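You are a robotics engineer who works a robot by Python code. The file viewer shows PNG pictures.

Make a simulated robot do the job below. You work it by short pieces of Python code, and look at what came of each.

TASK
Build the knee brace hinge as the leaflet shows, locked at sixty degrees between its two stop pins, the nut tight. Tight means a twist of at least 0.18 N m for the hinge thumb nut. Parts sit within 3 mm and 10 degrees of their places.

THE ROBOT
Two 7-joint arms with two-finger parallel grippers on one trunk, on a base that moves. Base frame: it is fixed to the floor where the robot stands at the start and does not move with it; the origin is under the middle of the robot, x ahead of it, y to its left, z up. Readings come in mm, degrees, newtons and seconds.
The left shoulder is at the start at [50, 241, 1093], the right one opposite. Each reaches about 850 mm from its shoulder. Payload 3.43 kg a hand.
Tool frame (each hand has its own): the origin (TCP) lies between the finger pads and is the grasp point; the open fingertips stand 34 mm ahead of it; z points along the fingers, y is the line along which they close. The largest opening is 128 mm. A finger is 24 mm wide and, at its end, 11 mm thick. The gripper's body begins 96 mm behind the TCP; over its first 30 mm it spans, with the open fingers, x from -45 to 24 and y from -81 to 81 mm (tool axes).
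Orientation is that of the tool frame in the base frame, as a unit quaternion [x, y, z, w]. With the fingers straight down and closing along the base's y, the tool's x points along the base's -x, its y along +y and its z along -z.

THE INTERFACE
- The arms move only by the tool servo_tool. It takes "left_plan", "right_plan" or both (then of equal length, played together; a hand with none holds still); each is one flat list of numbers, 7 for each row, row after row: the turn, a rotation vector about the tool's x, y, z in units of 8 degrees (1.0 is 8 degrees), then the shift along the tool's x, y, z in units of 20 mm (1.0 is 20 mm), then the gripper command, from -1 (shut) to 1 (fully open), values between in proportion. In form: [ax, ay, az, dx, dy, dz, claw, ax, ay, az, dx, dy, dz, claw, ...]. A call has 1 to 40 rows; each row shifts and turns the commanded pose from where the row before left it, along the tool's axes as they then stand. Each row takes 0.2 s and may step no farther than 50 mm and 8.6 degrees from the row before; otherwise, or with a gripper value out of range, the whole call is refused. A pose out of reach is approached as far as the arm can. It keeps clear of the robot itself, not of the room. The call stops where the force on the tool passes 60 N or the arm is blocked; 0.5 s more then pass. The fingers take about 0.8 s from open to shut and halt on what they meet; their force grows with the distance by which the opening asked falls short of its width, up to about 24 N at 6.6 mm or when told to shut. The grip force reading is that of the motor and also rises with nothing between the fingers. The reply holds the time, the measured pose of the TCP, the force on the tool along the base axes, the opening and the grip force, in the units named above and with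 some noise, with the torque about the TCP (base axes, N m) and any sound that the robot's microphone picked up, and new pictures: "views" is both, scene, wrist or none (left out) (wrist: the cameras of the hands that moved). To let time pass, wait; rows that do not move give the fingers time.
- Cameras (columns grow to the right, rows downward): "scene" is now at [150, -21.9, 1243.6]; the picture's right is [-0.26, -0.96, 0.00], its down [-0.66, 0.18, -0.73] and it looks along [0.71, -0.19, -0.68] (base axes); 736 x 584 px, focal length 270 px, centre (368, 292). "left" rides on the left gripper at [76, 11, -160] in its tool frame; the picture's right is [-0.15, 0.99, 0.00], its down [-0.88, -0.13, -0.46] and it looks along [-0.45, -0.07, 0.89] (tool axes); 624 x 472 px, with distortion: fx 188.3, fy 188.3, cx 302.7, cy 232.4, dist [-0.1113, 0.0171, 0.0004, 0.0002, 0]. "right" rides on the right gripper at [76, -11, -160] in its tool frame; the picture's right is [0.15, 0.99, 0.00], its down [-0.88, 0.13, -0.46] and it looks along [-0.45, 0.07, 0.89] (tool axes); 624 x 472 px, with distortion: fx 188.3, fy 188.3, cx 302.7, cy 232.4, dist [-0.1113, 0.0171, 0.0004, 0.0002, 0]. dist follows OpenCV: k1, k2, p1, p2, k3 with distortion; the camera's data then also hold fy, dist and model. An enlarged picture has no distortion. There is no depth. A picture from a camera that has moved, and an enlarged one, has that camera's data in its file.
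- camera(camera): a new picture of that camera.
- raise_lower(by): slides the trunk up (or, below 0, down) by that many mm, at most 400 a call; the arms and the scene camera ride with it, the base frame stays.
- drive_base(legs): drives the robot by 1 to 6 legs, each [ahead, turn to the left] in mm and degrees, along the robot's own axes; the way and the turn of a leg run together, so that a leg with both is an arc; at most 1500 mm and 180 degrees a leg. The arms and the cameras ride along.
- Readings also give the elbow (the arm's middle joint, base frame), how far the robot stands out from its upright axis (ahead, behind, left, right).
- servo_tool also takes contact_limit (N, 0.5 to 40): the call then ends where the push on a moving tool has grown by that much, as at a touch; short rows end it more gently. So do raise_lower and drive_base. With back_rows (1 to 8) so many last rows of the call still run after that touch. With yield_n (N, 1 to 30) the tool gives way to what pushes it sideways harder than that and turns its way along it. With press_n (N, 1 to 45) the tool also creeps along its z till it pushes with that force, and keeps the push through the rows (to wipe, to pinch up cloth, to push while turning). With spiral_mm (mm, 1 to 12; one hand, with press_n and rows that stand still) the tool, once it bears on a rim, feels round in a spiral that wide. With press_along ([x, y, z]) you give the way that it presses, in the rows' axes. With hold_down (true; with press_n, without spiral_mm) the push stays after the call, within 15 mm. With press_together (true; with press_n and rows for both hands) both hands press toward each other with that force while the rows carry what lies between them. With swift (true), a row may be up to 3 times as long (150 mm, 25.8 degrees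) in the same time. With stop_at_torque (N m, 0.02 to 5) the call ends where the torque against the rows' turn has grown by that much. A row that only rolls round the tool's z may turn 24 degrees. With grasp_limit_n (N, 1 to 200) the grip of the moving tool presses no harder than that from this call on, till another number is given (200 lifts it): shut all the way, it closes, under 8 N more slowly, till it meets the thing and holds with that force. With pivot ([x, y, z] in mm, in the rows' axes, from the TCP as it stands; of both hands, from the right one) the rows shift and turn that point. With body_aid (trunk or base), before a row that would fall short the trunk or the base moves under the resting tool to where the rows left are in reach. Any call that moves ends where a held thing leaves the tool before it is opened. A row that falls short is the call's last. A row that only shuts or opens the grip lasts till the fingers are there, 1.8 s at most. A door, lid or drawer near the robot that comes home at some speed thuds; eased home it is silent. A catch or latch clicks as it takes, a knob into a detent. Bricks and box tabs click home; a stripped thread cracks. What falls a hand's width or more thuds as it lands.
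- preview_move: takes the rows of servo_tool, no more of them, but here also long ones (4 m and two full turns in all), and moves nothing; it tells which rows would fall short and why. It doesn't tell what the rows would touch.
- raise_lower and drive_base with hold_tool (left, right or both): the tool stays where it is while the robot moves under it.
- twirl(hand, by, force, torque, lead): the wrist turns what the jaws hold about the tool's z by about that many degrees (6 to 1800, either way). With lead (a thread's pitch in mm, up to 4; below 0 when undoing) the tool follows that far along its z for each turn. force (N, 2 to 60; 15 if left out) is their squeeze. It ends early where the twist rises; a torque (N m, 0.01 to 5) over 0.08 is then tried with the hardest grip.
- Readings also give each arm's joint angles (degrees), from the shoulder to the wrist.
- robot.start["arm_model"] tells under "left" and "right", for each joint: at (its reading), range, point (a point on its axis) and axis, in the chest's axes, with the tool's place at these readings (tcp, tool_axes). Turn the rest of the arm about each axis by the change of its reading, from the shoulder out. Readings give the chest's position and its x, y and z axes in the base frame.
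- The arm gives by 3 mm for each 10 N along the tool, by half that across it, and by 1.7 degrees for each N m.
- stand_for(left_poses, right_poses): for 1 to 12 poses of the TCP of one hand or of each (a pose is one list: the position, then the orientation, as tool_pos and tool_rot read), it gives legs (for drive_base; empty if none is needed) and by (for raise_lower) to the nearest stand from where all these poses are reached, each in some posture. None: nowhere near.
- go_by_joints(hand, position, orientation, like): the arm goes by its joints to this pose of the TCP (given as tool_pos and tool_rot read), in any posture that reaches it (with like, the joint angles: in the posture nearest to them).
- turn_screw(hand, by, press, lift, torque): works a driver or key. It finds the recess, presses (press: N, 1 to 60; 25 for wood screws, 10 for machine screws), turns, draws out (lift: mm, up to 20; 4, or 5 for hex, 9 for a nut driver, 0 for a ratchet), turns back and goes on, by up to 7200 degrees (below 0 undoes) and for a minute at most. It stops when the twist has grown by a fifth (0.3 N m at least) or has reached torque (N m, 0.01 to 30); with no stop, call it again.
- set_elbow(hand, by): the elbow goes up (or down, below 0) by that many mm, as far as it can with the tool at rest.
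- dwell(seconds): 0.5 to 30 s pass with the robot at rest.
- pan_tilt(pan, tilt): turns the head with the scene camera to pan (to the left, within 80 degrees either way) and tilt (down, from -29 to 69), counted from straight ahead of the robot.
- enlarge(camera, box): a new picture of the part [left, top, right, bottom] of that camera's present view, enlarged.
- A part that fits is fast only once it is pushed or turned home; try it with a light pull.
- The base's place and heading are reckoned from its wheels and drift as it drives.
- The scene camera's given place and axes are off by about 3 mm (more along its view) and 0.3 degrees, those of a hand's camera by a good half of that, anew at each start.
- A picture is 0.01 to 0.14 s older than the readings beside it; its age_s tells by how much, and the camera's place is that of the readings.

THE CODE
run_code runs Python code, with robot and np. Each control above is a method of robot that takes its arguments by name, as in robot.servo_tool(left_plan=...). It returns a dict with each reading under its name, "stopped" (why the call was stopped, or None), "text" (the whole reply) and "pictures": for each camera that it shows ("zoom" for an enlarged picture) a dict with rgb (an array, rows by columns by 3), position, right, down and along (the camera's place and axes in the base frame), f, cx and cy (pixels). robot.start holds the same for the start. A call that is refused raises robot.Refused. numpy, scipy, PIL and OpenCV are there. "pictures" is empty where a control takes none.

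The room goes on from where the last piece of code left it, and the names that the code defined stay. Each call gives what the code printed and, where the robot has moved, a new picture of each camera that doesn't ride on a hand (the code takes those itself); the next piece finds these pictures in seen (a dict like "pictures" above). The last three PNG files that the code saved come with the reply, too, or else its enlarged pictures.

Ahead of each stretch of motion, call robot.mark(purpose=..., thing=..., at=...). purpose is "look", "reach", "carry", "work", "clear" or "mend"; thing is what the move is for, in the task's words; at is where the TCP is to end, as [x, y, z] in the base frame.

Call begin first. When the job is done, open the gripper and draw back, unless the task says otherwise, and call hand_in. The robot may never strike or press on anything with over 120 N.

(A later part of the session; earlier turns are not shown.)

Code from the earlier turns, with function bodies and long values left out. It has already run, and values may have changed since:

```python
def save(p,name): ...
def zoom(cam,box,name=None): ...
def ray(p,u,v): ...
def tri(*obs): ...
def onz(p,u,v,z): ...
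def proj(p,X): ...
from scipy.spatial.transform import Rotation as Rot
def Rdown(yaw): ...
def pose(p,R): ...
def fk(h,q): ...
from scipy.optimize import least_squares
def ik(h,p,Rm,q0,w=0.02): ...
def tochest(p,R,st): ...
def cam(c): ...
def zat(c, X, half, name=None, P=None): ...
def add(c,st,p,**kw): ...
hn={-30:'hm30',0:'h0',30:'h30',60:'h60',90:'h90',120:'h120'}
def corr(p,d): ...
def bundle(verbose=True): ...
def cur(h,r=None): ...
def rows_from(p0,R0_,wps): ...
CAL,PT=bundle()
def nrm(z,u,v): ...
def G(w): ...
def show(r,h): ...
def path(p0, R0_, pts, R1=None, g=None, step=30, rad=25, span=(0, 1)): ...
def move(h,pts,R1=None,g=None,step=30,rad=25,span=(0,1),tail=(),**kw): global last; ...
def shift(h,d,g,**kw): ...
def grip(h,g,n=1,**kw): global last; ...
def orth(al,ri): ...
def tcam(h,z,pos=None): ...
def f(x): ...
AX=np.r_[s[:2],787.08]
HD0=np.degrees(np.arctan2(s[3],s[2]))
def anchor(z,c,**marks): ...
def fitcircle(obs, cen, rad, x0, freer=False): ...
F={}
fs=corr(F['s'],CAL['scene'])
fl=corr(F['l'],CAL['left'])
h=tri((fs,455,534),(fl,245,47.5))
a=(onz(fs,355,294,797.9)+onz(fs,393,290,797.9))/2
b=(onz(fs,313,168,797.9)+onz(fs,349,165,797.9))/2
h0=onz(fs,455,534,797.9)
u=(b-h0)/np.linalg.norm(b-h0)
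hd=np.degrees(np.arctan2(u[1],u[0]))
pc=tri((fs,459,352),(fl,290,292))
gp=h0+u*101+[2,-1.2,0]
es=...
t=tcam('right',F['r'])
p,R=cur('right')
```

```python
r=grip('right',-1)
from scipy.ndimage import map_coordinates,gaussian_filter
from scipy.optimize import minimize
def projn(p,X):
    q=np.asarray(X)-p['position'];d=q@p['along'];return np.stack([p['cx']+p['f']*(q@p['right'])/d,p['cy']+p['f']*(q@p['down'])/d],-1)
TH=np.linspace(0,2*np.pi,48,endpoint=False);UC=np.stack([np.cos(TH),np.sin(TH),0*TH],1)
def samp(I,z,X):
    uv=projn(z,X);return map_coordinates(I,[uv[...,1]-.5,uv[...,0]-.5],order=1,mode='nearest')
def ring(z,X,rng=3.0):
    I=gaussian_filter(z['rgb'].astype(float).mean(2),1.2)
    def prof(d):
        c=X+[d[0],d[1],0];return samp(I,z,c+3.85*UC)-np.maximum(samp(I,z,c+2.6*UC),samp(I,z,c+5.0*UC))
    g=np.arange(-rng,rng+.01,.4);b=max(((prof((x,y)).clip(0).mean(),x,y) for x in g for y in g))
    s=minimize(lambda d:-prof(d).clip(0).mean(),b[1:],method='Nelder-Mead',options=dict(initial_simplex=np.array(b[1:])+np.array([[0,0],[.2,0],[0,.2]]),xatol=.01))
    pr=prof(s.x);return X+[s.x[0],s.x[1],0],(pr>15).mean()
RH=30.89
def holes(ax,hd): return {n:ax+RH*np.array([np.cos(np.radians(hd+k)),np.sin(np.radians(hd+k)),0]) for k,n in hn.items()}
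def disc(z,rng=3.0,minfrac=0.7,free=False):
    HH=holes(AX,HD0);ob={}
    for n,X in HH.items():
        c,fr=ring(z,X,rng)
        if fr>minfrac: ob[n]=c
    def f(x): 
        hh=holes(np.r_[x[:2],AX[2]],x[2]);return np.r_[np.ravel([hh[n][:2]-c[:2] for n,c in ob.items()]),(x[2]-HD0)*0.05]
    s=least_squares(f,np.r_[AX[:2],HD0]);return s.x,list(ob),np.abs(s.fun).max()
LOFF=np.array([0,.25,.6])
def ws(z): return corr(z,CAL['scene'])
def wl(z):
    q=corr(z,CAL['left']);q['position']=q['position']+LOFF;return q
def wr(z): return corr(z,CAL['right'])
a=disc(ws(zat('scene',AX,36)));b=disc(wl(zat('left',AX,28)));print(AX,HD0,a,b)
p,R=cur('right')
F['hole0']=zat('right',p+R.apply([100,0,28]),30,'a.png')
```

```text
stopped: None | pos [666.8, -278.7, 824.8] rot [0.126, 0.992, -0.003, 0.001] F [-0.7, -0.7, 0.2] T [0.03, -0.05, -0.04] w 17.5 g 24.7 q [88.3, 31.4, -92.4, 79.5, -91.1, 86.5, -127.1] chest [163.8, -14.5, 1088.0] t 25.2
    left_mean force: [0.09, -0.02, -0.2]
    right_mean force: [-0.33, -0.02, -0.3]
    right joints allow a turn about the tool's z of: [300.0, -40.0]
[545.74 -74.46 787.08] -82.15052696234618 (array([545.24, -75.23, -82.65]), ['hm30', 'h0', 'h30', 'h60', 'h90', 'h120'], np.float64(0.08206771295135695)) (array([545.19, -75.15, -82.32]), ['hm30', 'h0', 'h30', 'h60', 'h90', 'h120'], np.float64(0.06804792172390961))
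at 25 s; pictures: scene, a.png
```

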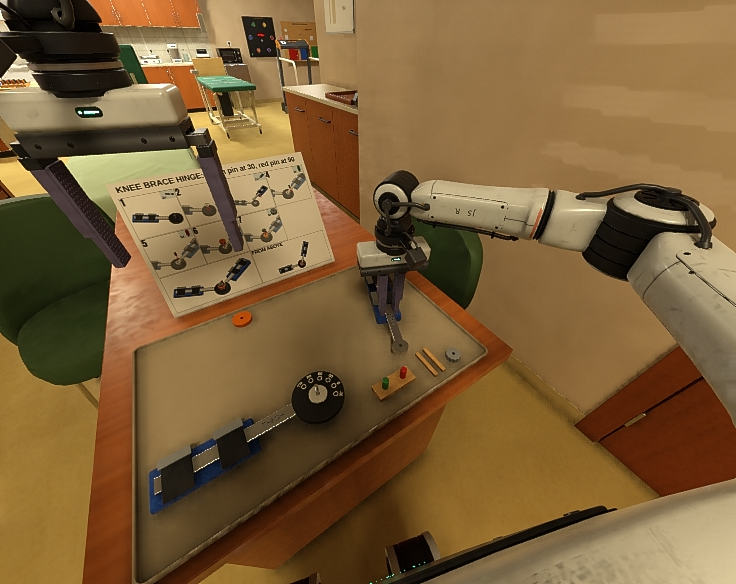

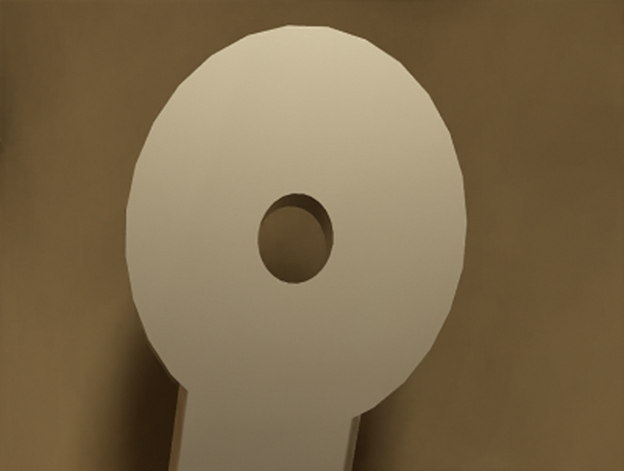

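```python
AX=np.array([545.21,-75.19,787.08]);HD0=-82.45
def setdisc():
    PT.update(holes(AX,HD0));PT['bolt']=AX+[0,0,31.85]
setdisc()
ht=onz(tcam('right',F['hole0']),295.7,238.3,28);print(ht)
Rt=Rdown(HD0+60);tp=AX+[2,-1.5,0]-Rt.apply(ht);print(tp)
robot.mark(purpose='carry',thing='calf bar',at=[float(tp[0]),float(tp[1]),825])
p,R=cur('right')
r=move('right',[[p[0],p[1],874],[tp[0],tp[1],874],[tp[0],tp[1],861]],Rt,-1,step=22,rad=20,span=(0.2,0.9))
p,R=cur('right')
F['hole1']=zat('right',p+R.apply([92,0,45]),62,'a.png');F['s4']=zat('scene',AX+[0,0,20],36,'b.png');F['l4']=zat('left',AX+[0,0,20],30,'c.png')
```

```text
[99.58 -0.54 28.  ]
[ 639.45 -114.22  815.08]
stopped: None | pos [638.2, -115.4, 862.4] rot [0.19, 0.982, 0.001, 0.0] F [-0.6, 0.0, -1.2] T [0.04, 0.14, -0.02] w 17.5 g 23.7 q [92.3, 13.5, -91.3, 82.2, -87.7, 89.4, -99.0] chest [163.9, -14.7, 1088.2] t 28.4
    right joints allow a turn about the tool's z of: [270.0, -70.0]
at 28 s; pictures: scene, a.png, b.png, c.png
```

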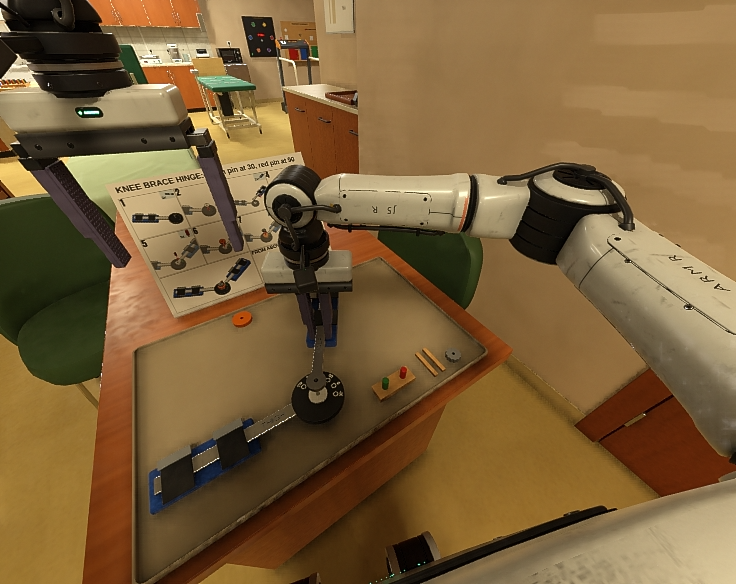

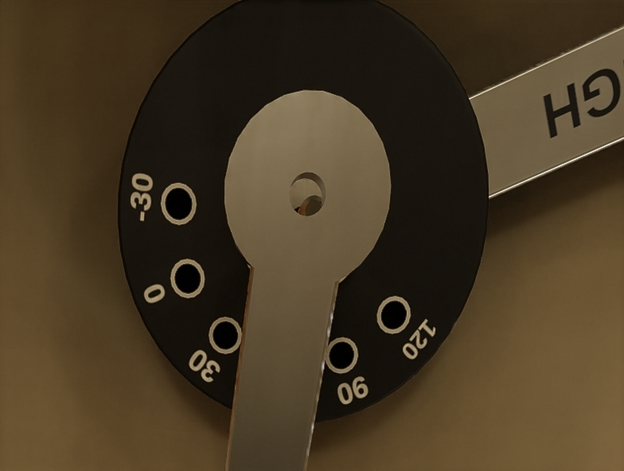

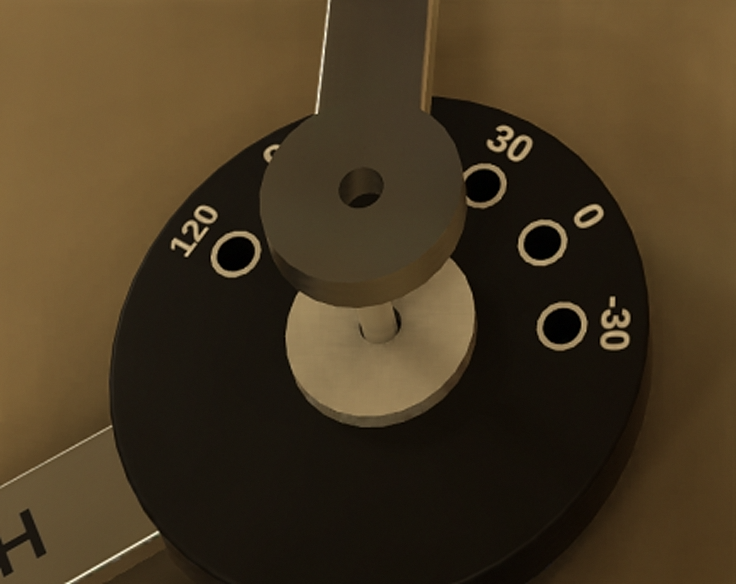

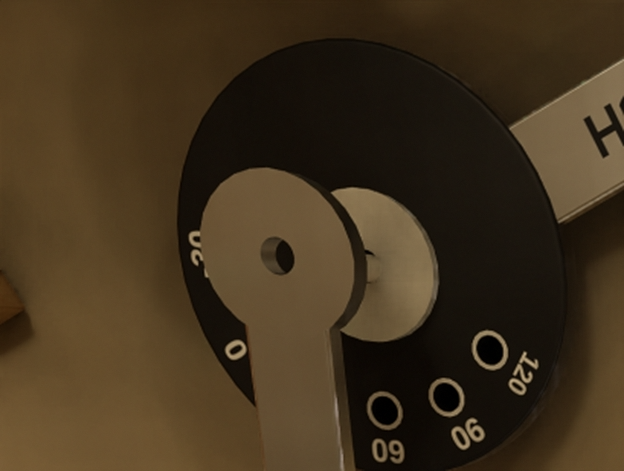

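```python
def autoanchor(z,c,rng=3.0,minfrac=0.7,quiet=False):
    q={'scene':ws,'left':wl,'right':wr}[c](z);marks={}
    for n,X in holes(AX,HD0).items():
        cc,fr=ring(q,X,rng)
        if fr>minfrac: marks[n]=proj(q,cc)
    if not marks: print(c,'no marks');return q
    def f(d):
        qq=dict(q);qq['position']=q['position']+d
        return np.r_[np.ravel([(proj(qq,PT[n])-uv)/z['f']*((PT[n]-qq['position'])@qq['along'])/0.1 for n,uv in marks.items()]),d/1.0]
    s=least_squares(f,np.zeros(3));q['position']=q['position']+s.x
    if not quiet: print(c,list(marks),'shift',s.x,'maxres %.2f'%(np.abs(s.fun[:-3]).max()*0.1))
    return q
er=autoanchor(F['hole1'],'right');es=autoanchor(F['s4'],'scene');el=autoanchor(F['l4'],'left')
X,e=tri((er,307.7,194),(es,361,187.5),(el,277.3,256));print(X-AX,e,X)
print('tool',onz(tcam('right',F['hole1']),307.7,194,28),np.linalg.norm(onz(tcam('right',F['hole1']),224.5,194,28)-onz(tcam('right',F['hole1']),391,194,28)),np.linalg.norm(onz(tcam('right',F['hole0']),125.5,238,28)-onz(tcam('right',F['hole0']),466,238,28)))
m=(onz(er,228,465,X[2])+onz(er,305,470,X[2]))/2;print('heading',np.degrees(np.arctan2(*(m-X)[[1,0]])),HD0+60)
F['s5']=zat('scene',p+R.apply([-40,0,34]),50,'a.png');F['l5']=zat('left',p+R.apply([0,0,34]),60,'b.png')
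```

```text
right ['hm30', 'h0', 'h30', 'h90', 'h120'] shift [-0.4   0.78  0.42] maxres 0.08
scene ['hm30', 'h0', 'h30', 'h120'] shift [0.08 0.05 0.03] maxres 0.11
left ['h60', 'h90', 'h120'] shift [ 0.12 -0.1   0.25] maxres 0.06
[-1.69 -2.58 49.2 ] [0.11 0.15 0.23] [543.52 -77.77 836.28]
tool [99.59 -0.39 28.  ] 32.30372824500864 32.224704758256
heading -21.560504185525925 -22.450000000000003
at 28 s; pictures: a.png, b.png
```

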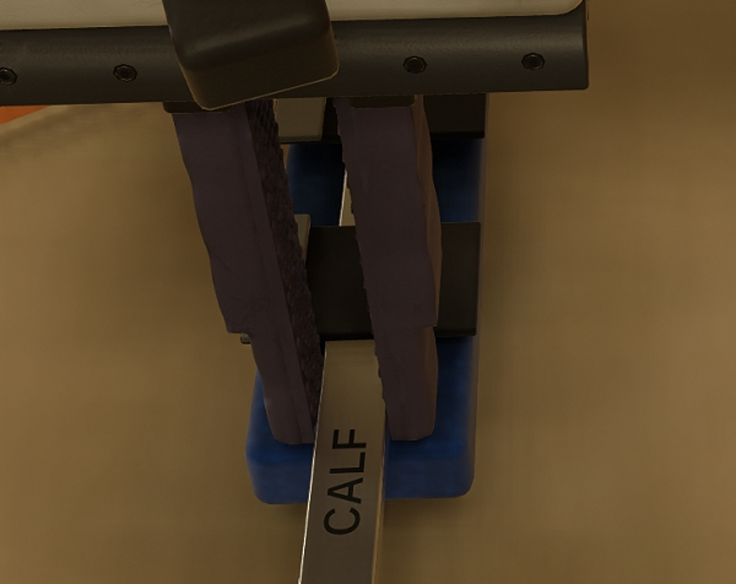

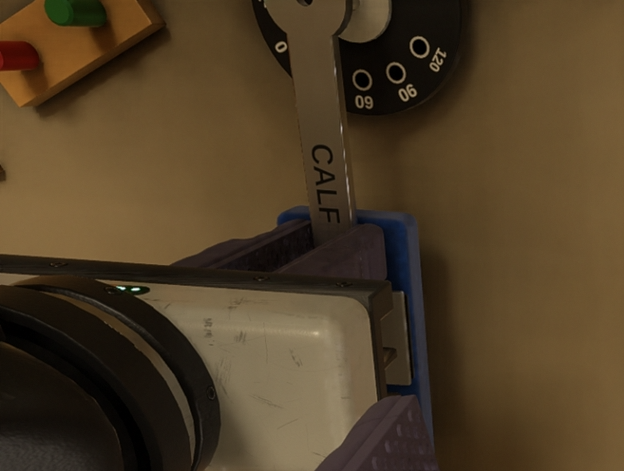

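```python
p,R=cur('right');hp=p+R.apply(ht);R1=Rot.from_euler('z',-0.5,degrees=True)*R
r=move('right',[hp+[0.8,1.3,-5]-R1.apply(ht)],R1,-1,step=3)
p,R=cur('right')
F['hole1']=zat('right',p+R.apply([92,0,45]),52,'a.png');F['s4']=zat('scene',AX+[0,0,20],36,'b.png');F['l4']=zat('left',AX+[0,0,20],30,'c.png')
```

```text
stopped: None | pos [638.5, -115.0, 855.3] rot [0.195, 0.981, 0.002, -0.002] F [0.4, 0.5, -1.6] T [0.0, 0.05, -0.02] w 17.5 g 24.3 q [91.7, 13.2, -91.6, 81.8, -88.1, 89.0, -98.6] chest [164.0, -14.5, 1088.1] t 29.2
    right joints allow a turn about the tool's z of: [270.0, -70.0]
at 29 s; pictures: scene, a.png, b.png, c.png
```

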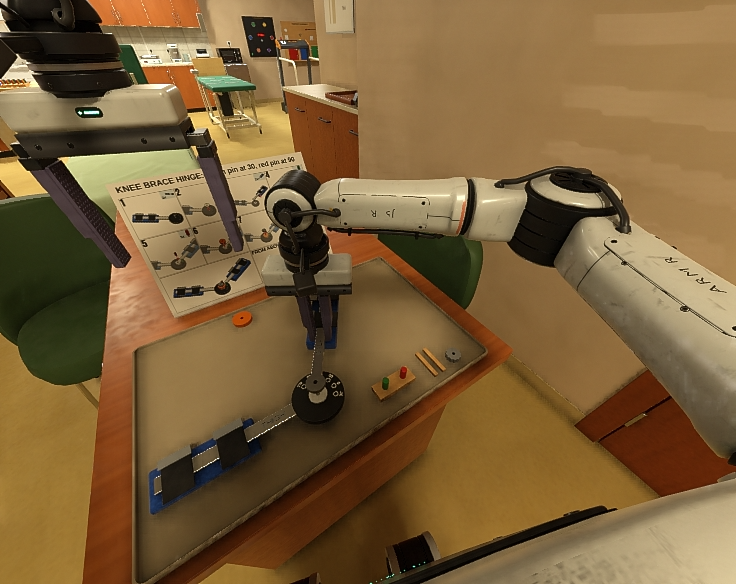

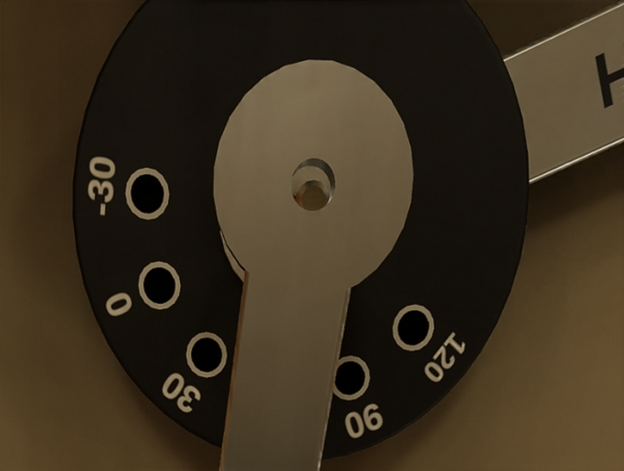

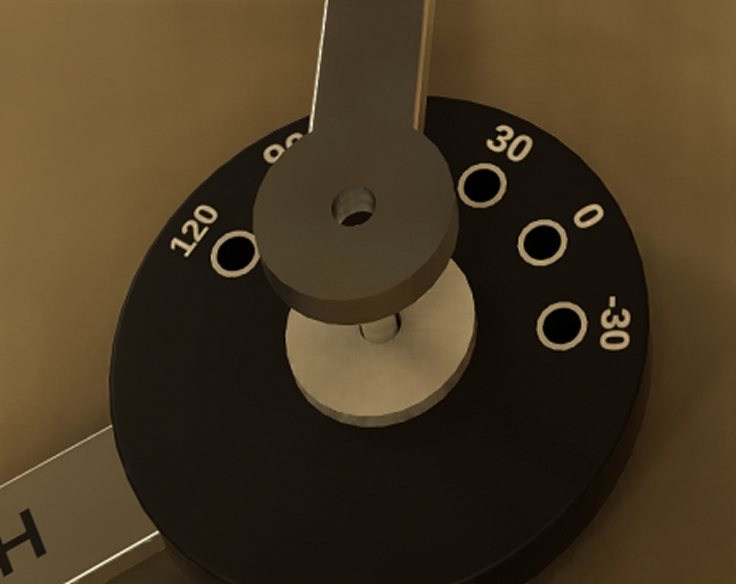

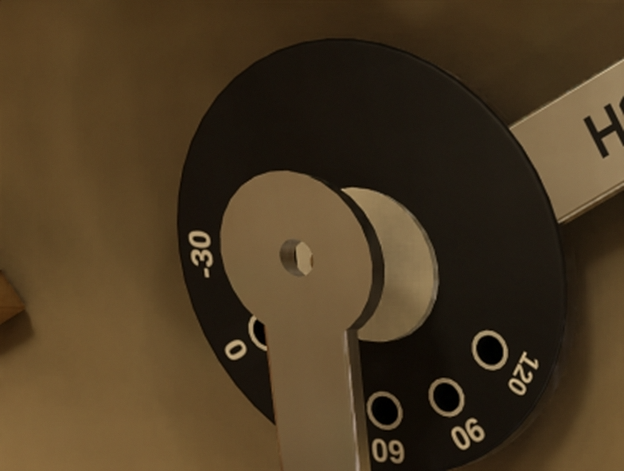

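```python
er=autoanchor(F['hole1'],'right');es=autoanchor(F['s4'],'scene');el=autoanchor(F['l4'],'left')
X,e=tri((er,313.3,184.7),(es,353.7,206),(el,296.5,258));print(X-AX,e,X)
m=(onz(er,223,465,X[2])+onz(er,319,470,X[2]))/2;print('heading',np.degrees(np.arctan2(*(m-X)[[1,0]])),HD0+60)
d=AX-X
if np.linalg.norm(d[:2])<1.3:
    p,R=cur('right');a=p+[d[0]*.8,d[1]*.8,-0.5]
    w=[(a+[0,0,-z],R,-1) for z in (0,1,2,3,4.5,6.5,9,11.5,13.5,14.5)]
    r=robot.servo_tool(right_plan=rows_from(p,R,w),contact_limit=2.5);last=r;show(r,'right')
    p,R=cur('right')
    F['hole1']=zat('right',p+R.apply([92,0,40]),52,'a.png');F['s4']=zat('scene',AX+[0,0,20],36,'b.png');F['l4']=zat('left',AX+[0,0,20],30,'c.png')
```

```text
right ['hm30', 'h0', 'h30', 'h90', 'h120'] shift [-1.49  0.69 -0.62] maxres 0.09
scene ['hm30', 'h0', 'h30', 'h120'] shift [ 0.27  0.03 -0.39] maxres 0.11
left ['h60', 'h90', 'h120'] shift [ 0.14 -0.1   0.36] maxres 0.07
[-0.99 -0.87 43.54] [0.16 0.14 0.26] [544.22 -76.06 830.62]
heading -22.044692535894463 -22.450000000000003
at 29 s; pictures: none, as the robot has not moved
```

```python
p,R=cur('right')
z=zat('right',p+R.apply([99,0,30]),16,'a.png')
q=dict(er);q.update(f=z['f'],cx=z['cx'],cy=z['cy'],rgb=z['rgb'])
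print(proj(q,PT['bolt']),proj(q,X),proj(q,X-[0,0,8]),proj(q,X-[0,0,8]+[1,0,0]),proj(q,X-[0,0,8]+[0,1,0]))
```

```text
[292.35 249.91] [291.01 215.79] [281.92 231.21] [284.78 247.18] [295.5  227.22]
at 29 s; pictures: a.png
```

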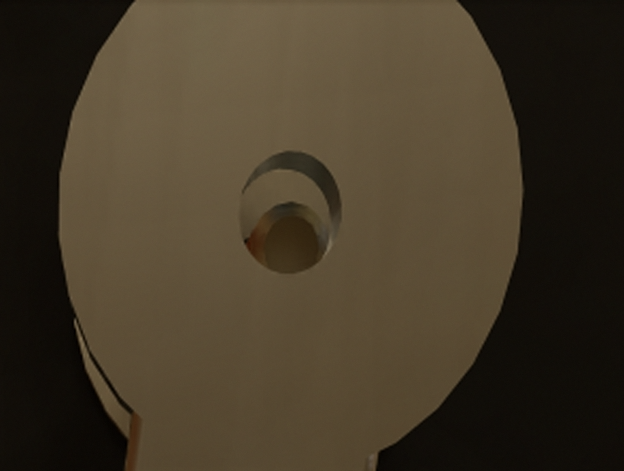

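```python
p,R=cur('right');a=p+[0.85,0.75,-0.5]
w=[(a+[0,0,-z],R,-1) for z in (0,1,2,3,4,5.5,7.5,10,12.5,14.5,16)]
r=robot.servo_tool(right_plan=rows_from(p,R,w),contact_limit=2.5);last=r;show(r,'right')
p,R=cur('right')
F['hole1']=zat('right',p+R.apply([92,0,40]),52,'a.png');F['s4']=zat('scene',AX+[0,0,20],36,'b.png');F['l4']=zat('left',AX+[0,0,20],30,'c.png')
```

```text
stopped: None | pos [638.5, -113.9, 839.3] rot [0.195, 0.981, 0.002, -0.001] F [-0.6, -0.9, -2.2] T [0.04, 0.1, 0.03] w 17.5 g 24.3 q [90.2, 13.0, -92.5, 81.5, -89.3, 87.5, -98.7] chest [163.9, -14.5, 1088.1] t 31.8
    right joints allow a turn about the tool's z of: [270.0, -70.0]
at 32 s; pictures: scene, a.png, b.png, c.png
```

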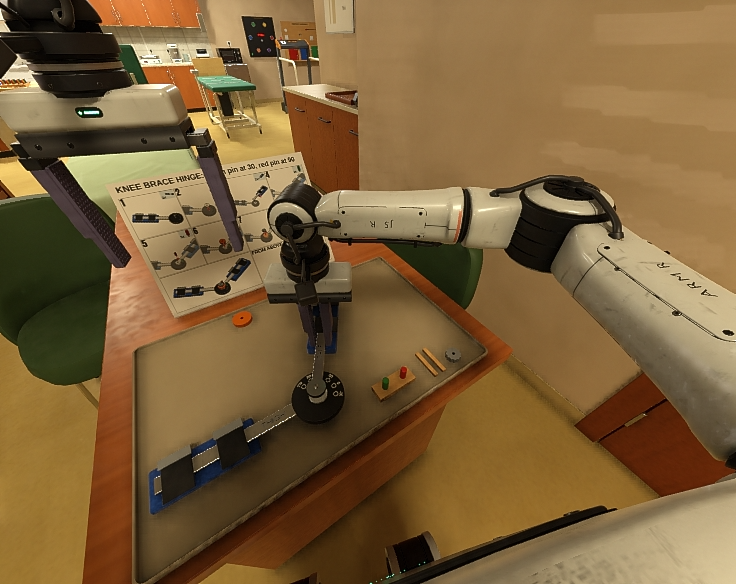

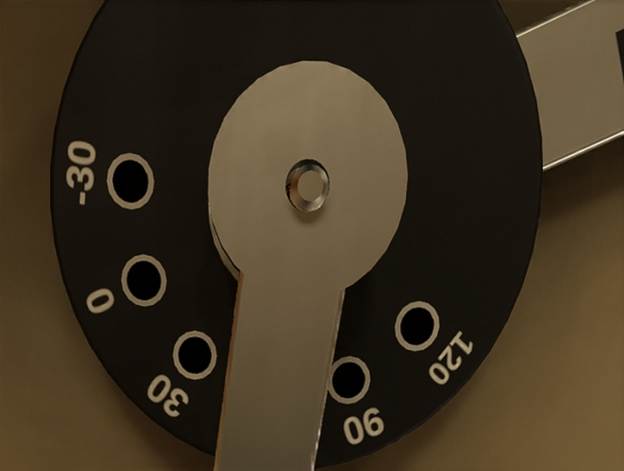

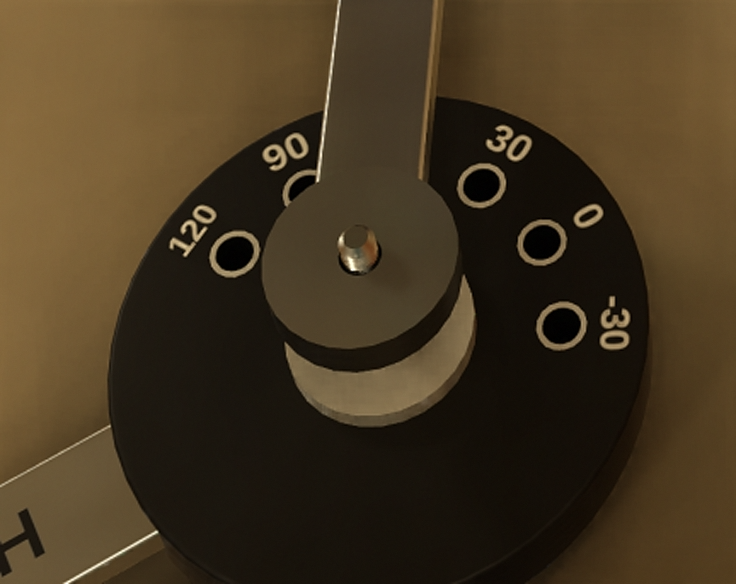

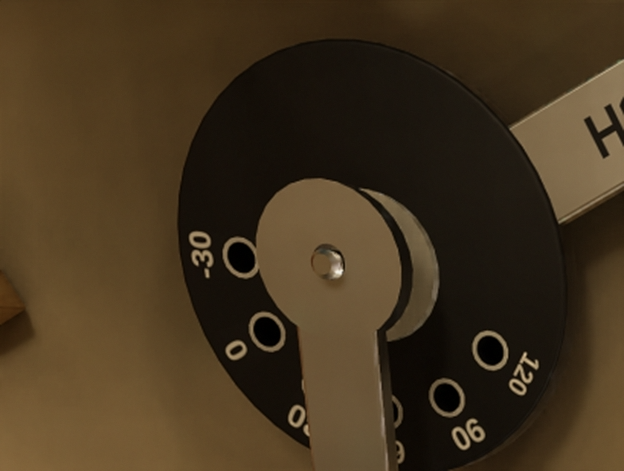

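```python
er=autoanchor(F['hole1'],'right');es=autoanchor(F['s4'],'scene');el=autoanchor(F['l4'],'left')
X,e=tri((er,307.7,185.7),(es,360,255.3),(el,328.7,262));print(X-AX,e,X)
m=(onz(er,217,465,X[2])+onz(er,312,470,X[2]))/2;print('heading',np.degrees(np.arctan2(*(m-X)[[1,0]])),HD0+60)
d=np.clip(AX-X,-.6,.6)
p,R=cur('right');a=p+[d[0],d[1],-0.5]
w=[(a+[0,0,-z],R,-1) for z in (0,1,2,3,4,5.5,7.5,10,12,13.5,14.6,15.6,16.4)]
r=robot.servo_tool(right_plan=rows_from(p,R,w),contact_limit=3);last=r;show(r,'right')
p,R=cur('right')
F['hole1']=zat('right',p+R.apply([92,0,36]),56,'a.png');F['s4']=zat('scene',AX+[0,0,20],36,'b.png');F['l4']=zat('left',AX+[0,0,20],30,'c.png')
```

```text
right ['hm30', 'h0', 'h30', 'h90', 'h120'] shift [-0.71  0.9  -0.01] maxres 0.07
scene ['hm30', 'h0', 'h30', 'h120'] shift [ 0.23  0.07 -0.39] maxres 0.10
left ['hm30', 'h0', 'h90', 'h120'] shift [-0.03  0.04  0.45] maxres 0.11
[-0.6  -0.02 27.57] [0.07 0.1  0.16] [544.61 -75.21 814.65]
heading -22.24779131146699 -22.450000000000003
stopped: stopped in row 13 (right hand): the force on the tool changed by as much as was asked; the commanded pose now lies on the row's line, as far along as the tool got | pos [641.5, -113.5, 825.7] rot [0.194, 0.981, 0.001, 0.0] F [0.1, -0.3, -1.4] T [0.02, 0.06, 0.0] w 17.5 g 24.2 q [88.9, 12.7, -93.3, 80.9, -90.4, 86.2, -99.0] chest [163.9, -14.5, 1088.1] t 34.9
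    right joints allow a turn about the tool's z of: [270.0, -70.0]
    stopped in row 13 (right hand): the force on the tool changed by as much as was asked; the commanded pose now lies on the row's line, as far along as the tool got
at 35 s; pictures: scene, a.png, b.png, c.png
```

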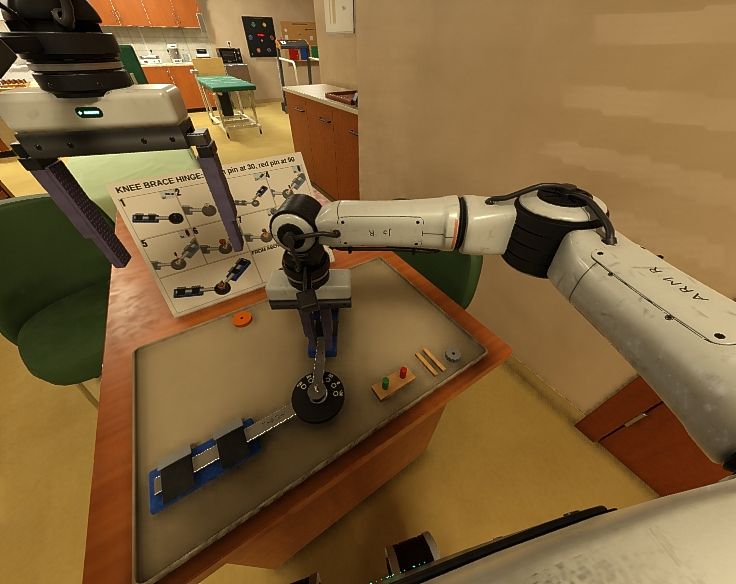

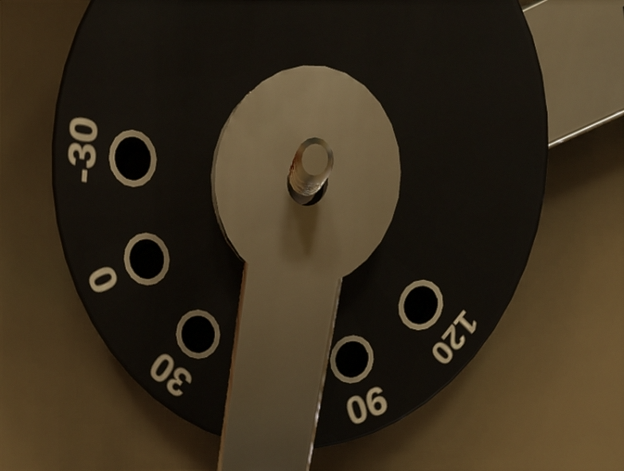

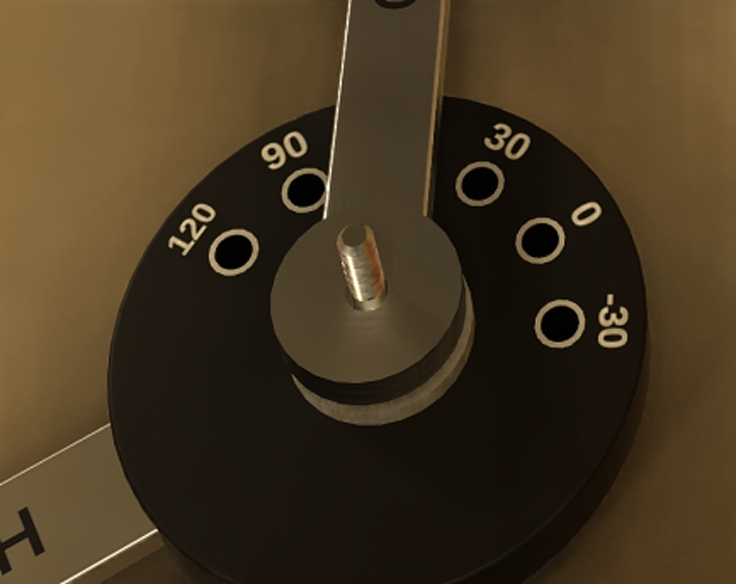

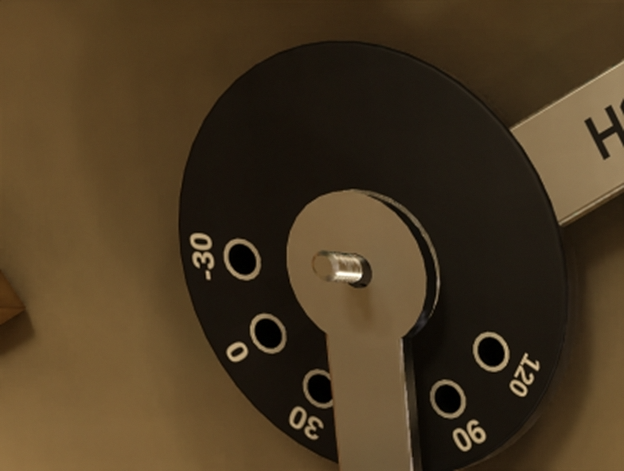

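```python
def redisc(zs=None,zl=None):
    global AX,HD0
    a=disc(ws(zs or zat('scene',AX,36)));b=disc(wl(zl or zat('left',AX,28)));print(a,b)
    na,nb=len(a[1]),len(b[1]);x=(a[0]*na+b[0]*nb)/(na+nb);AX=np.r_[x[:2],AX[2]];HD0=x[2];setdisc()
redisc(F['s4'],F['l4'])
er=autoanchor(F['hole1'],'right');es=autoanchor(F['s4'],'scene');el=autoanchor(F['l4'],'left')
X,e=tri((er,308,180),(es,366.5,294),(el,356.5,270));print(X-AX,e,X)
m=(onz(er,220,465,X[2])+onz(er,309,470,X[2]))/2;hh=np.degrees(np.arctan2(*(m-X)[[1,0]]));print('heading',hh,HD0+60)
if abs(hh-HD0-60)<1:
    robot.mark(purpose='clear',thing='calf bar',at=[641,-113,868])
    r=grip('right',G(28),n=2)
    F['hole1']=zat('right',p+R.apply([92,0,36]),56,'a.png');F['s4']=zat('scene',AX+[0,0,20],36,'b.png');F['l4']=zat('left',AX+[0,0,20],30,'c.png')
```

```text
(array([545.61, -75.18, -82.59]), ['hm30', 'h0', 'h30', 'h90', 'h120'], np.float64(0.06659487082856685)) (array([545.52, -75.03, -82.2 ]), ['hm30', 'h0', 'h30', 'h90', 'h120'], np.float64(0.041409462570186406))
right ['hm30', 'h0', 'h30', 'h90', 'h120'] shift [-0.36  0.37  0.21] maxres 0.13
scene ['hm30', 'h0', 'h30', 'h90', 'h120'] shift [-0.05  0.13  0.08] maxres 0.14
left ['hm30', 'h0', 'h30', 'h90', 'h120'] shift [0.04 0.02 0.42] maxres 0.11
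[ 0.34  0.35 12.76] [0.02 0.2  0.21] [545.91 -74.75 799.84]
heading -21.95626993816714 -22.39518805163388
stopped: None | pos [641.6, -112.7, 824.6] rot [0.194, 0.981, 0.001, 0.0] F [0.0, 1.1, 0.9] T [0.0, -0.03, -0.01] w 28.3 g 0.1 q [88.9, 12.7, -93.3, 80.6, -90.4, 86.2, -99.2] chest [163.8, -14.5, 1088.2] t 35.6
    left_mean force: [0.25, -0.14, -0.24]
    right_mean force: [-0.58, -0.02, -0.2]
    right joints allow a turn about the tool's z of: [270.0, -70.0]
at 36 s; pictures: scene, a.png, b.png, c.png
```

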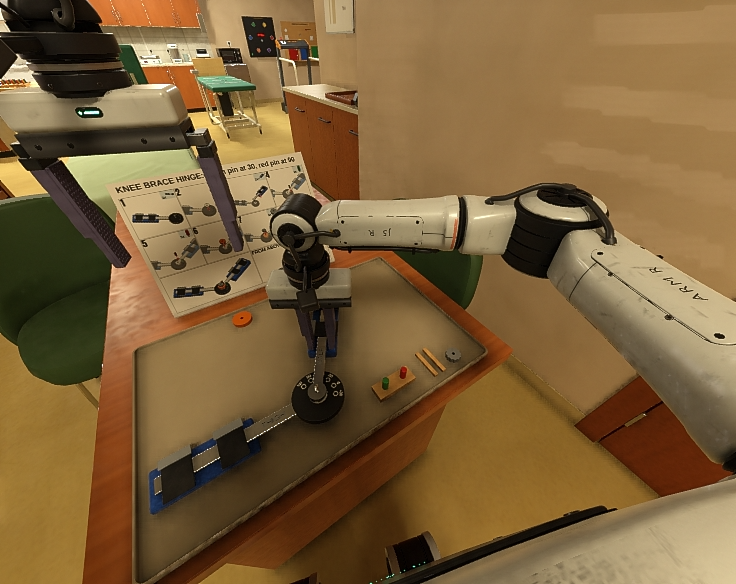

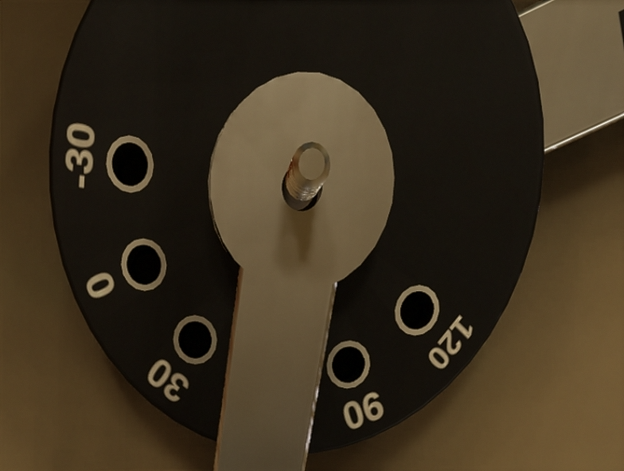

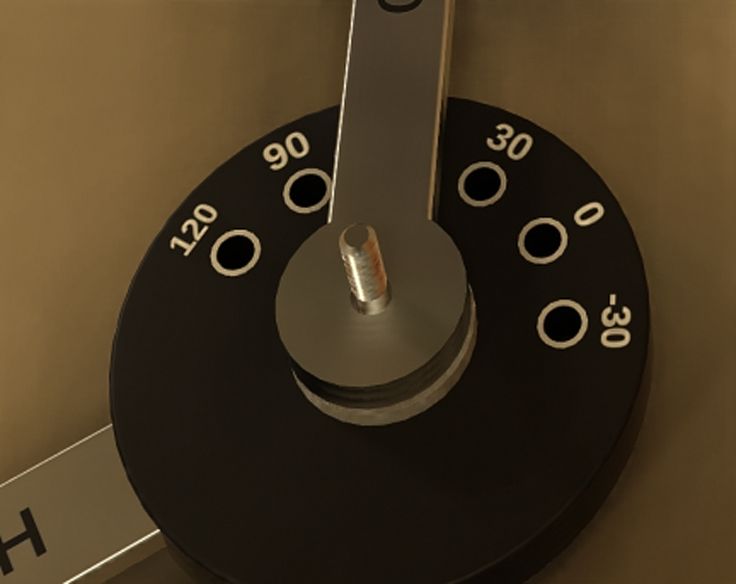

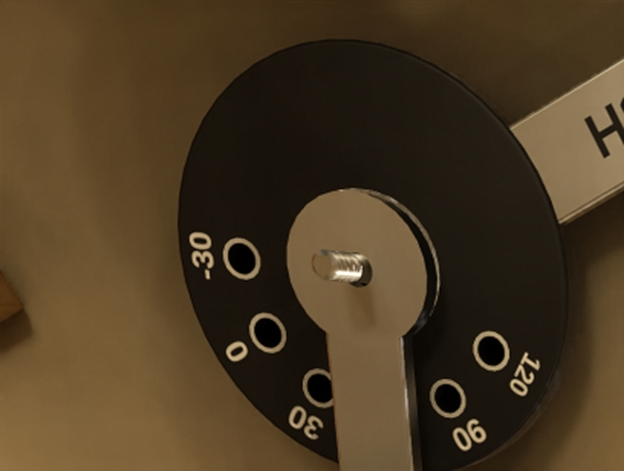

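```python
er=autoanchor(F['hole1'],'right');es=autoanchor(F['s4'],'scene');el=autoanchor(F['l4'],'left')
X,e=tri((er,302,185.5),(es,371,299),(el,356.5,269.5));print(X-AX,e,X)
m=(onz(er,215,465,X[2])+onz(er,303,470,X[2]))/2;hh=np.degrees(np.arctan2(*(m-X)[[1,0]]));print('heading',hh,HD0+60)
gp=PT['green']+[2,-1.0,-0.8]
robot.mark(purpose='reach',thing='green pin',at=[float(gp[0]),float(gp[1]),826])
p,R=cur('right')
r=move('right',[[p[0],p[1],868],[gp[0],gp[1],866],[gp[0],gp[1],845]],Rdown(7.5),lambda s:G(28 if s<0.3 else 22),step=32,rad=20,span=(0.2,0.9),tail=[G(22)])
p,R=cur('right')
P={}
P['r']=zat('right',p+R.apply([0,0,40]),40,'a.png');P['s']=zat('scene',p+R.apply([0,0,42]),30,'b.png');P['l']=zat('left',p+R.apply([0,0,42]),24,'c.png')
```

```text
right ['hm30', 'h0', 'h30', 'h90', 'h120'] shift [-1.07  1.19 -0.65] maxres 0.17
scene ['hm30', 'h0', 'h30', 'h90', 'h120'] shift [-0.05  0.21 -0.2 ] maxres 0.08
left ['hm30', 'h0', 'h30', 'h90', 'h120'] shift [-0.25  0.05  0.43] maxres 0.14
[ 0.15  0.06 11.36] [0.03 0.3  0.31] [545.71 -75.05 798.44]
heading -22.14028711246846 -22.39518805163388
stopped: None | pos [513.2, -192.0, 844.6] rot [-0.065, 0.998, 0.0, -0.001] F [0.0, 0.5, 0.0] T [0.01, -0.02, -0.02] w 21.6 g 0.1 q [90.2, 37.0, -91.5, 118.4, -90.4, 88.7, -115.7] chest [163.7, -14.5, 1088.2] t 37.9
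    right joints allow a turn about the tool's z of: [280.0, -50.0]
at 38 s; pictures: scene, a.png, b.png, c.png
```

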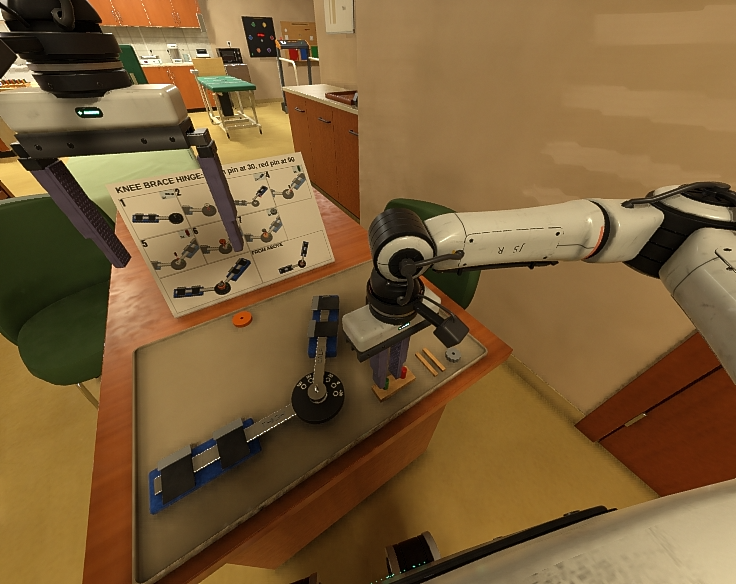

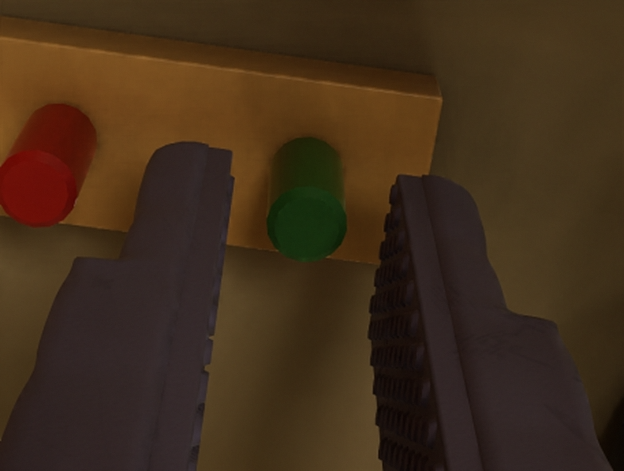

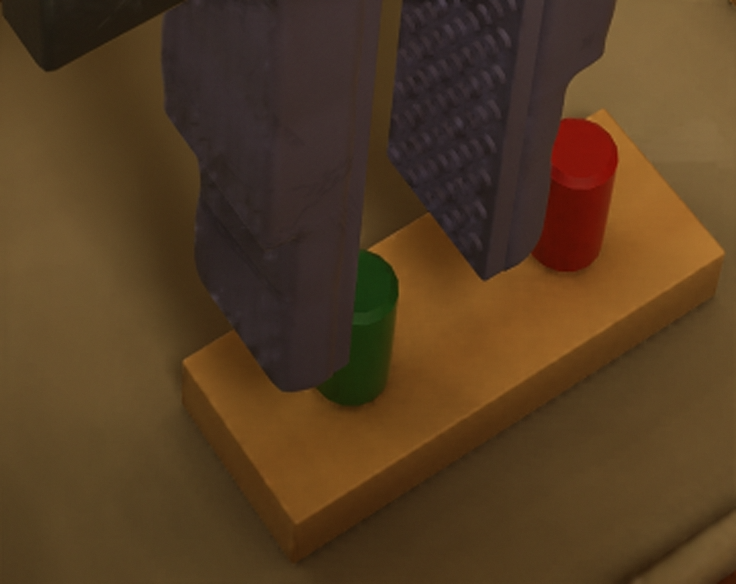

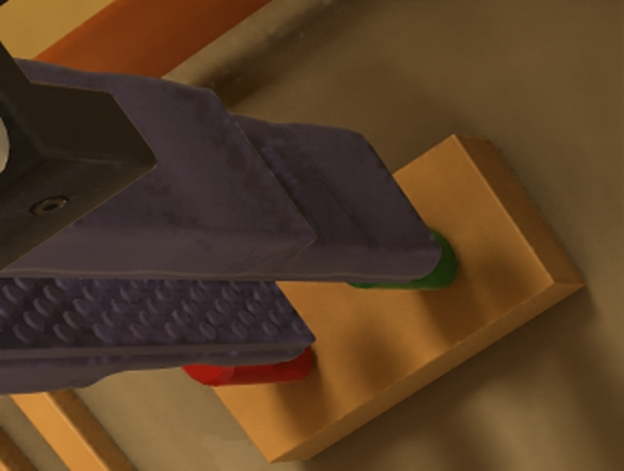

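```python
t=tcam('right',P['r']);c=onz(t,307,225,41.8);print(c,onz(t,37,192,41.8),np.linalg.norm(onz(t,267,222,42.8)-onz(t,347,222,42.8)))
p,R=cur('right')
r=move('right',[p+R.apply([c[0]*.7,c[1]*.7,6]),p+R.apply([c[0]*.7,c[1]*.7,19.0])],None,G(19),step=8,rad=3,contact_limit=3)
p,R=cur('right');P['r1']=zat('right',p+R.apply([0,0,34]),30,'a.png')
if not r['stopped']: r=grip('right',-1)
P['r2']=zat('right',p+R.apply([0,0,34]),30,'b.png');P['s2']=zat('scene',p+R.apply([0,0,36]),30,'c.png')
redisc();print(PT['h30'],PT['h90'])
```

```text
[-0.53  0.62 41.8 ] [ -1.22 -39.2   41.8 ] 11.881504916254334
stopped: None | pos [512.6, -190.8, 825.5] rot [-0.065, 0.998, 0.0, -0.001] F [-0.2, -0.1, 0.2] T [0.02, 0.04, -0.01] w 18.4 g 0.1 q [88.1, 36.7, -92.9, 118.2, -93.1, 87.1, -115.4] chest [163.8, -14.5, 1088.2] t 39.3
    right joints allow a turn about the tool's z of: [290.0, -50.0]
stopped: None | pos [512.6, -191.2, 825.5] rot [-0.065, 0.998, -0.001, -0.001] F [-0.1, -0.7, 0.3] T [-0.06, 0.0, -0.05] w 10.7 g 23.5 q [88.2, 36.7, -93.0, 118.2, -93.1, 87.2, -115.3] chest [163.8, -14.5, 1088.2] t 39.8
    left_mean force: [0.05, -0.26, -0.14]
    right_mean force: [-0.28, -0.74, 0.1]
    right joints allow a turn about the tool's z of: [290.0, -50.0]
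(array([545.74, -75.18, -82.47]), ['hm30', 'h0', 'h30', 'h90', 'h120'], np.float64(0.06732972450038233)) (array([545.68, -75.17, -82.16]), ['hm30', 'h0', 'h30', 'h90', 'h120'], np.float64(0.05265271636159241))
[564.59 -99.62 787.08] [576.32 -71.05 787.08]
at 40 s; pictures: scene, a.png, b.png, c.png
```

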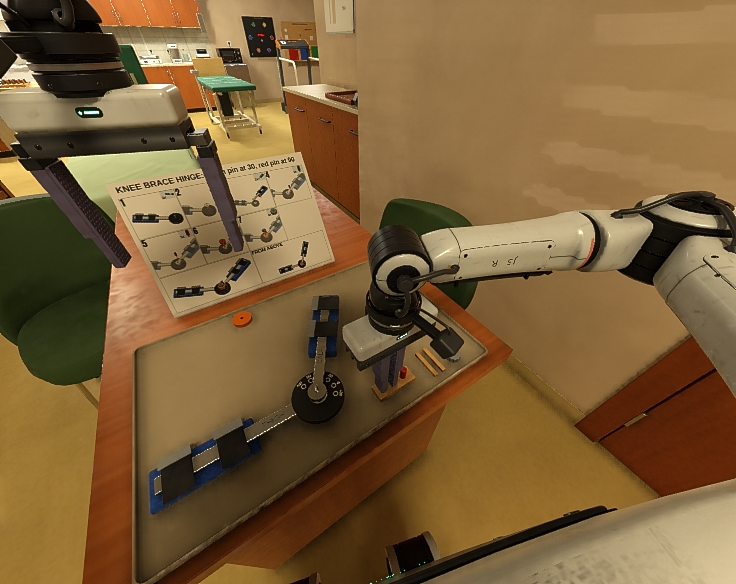

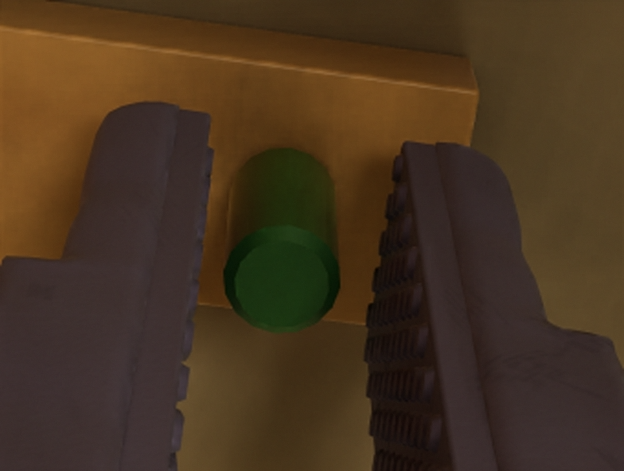

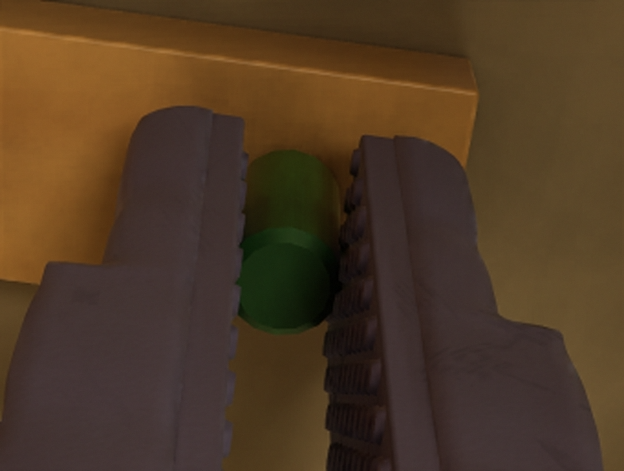

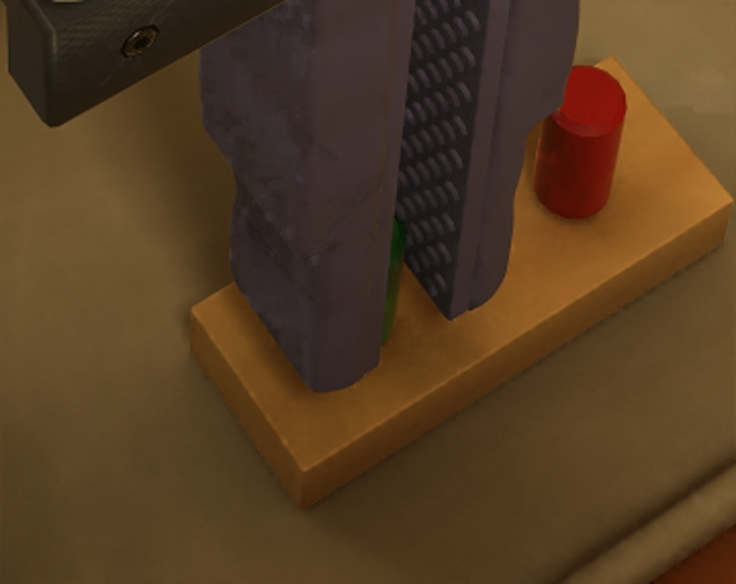

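```python
c=onz(tcam('right',P['r2']),285.5,285,22.7);print(c)
Rt=Rdown(-9);tp=PT['h30']+[2.3,-1.5,0]-Rt.apply([c[0],c[1],0])
robot.mark(purpose='carry',thing='green pin',at=[float(tp[0]),float(tp[1]),835])
p,R=cur('right')
w=[(p+[0,0,z],R,-1) for z in (2,6,12)]+path(p+[0,0,12],R,[[p[0],p[1],866],[tp[0],tp[1],866],[tp[0],tp[1],852.5]],Rt,-1,step=26,rad=15,span=(0.15,0.85))
w+=[(w[-1][0]+[0,0,-1],Rt,-1),(w[-1][0]+[0,0,-1.5],Rt,-1)]
r=robot.servo_tool(right_plan=rows_from(p,R,w));last=r;show(r,'right')
p,R=cur('right')
P['r']=zat('right',p+R.apply([0,12,55]),46,'a.png');P['s']=zat('scene',p+R.apply([0,10,55]),30,'b.png');P['l']=zat('left',p+R.apply([0,10,55]),26,'c.png')
```

```text
[-1.36  0.13 22.7 ]
stopped: None | pos [566.3, -101.5, 853.1] rot [0.081, 0.997, 0.001, 0.0] F [0.3, 0.9, 0.3] T [0.0, -0.01, 0.0] w 10.7 g 24.6 q [91.3, 17.3, -91.3, 99.8, -89.0, 88.8, -97.8] chest [163.8, -14.5, 1088.2] t 42.7
    right joints allow a turn about the tool's z of: [270.0, -70.0]
at 43 s; pictures: scene, a.png, b.png, c.png
```

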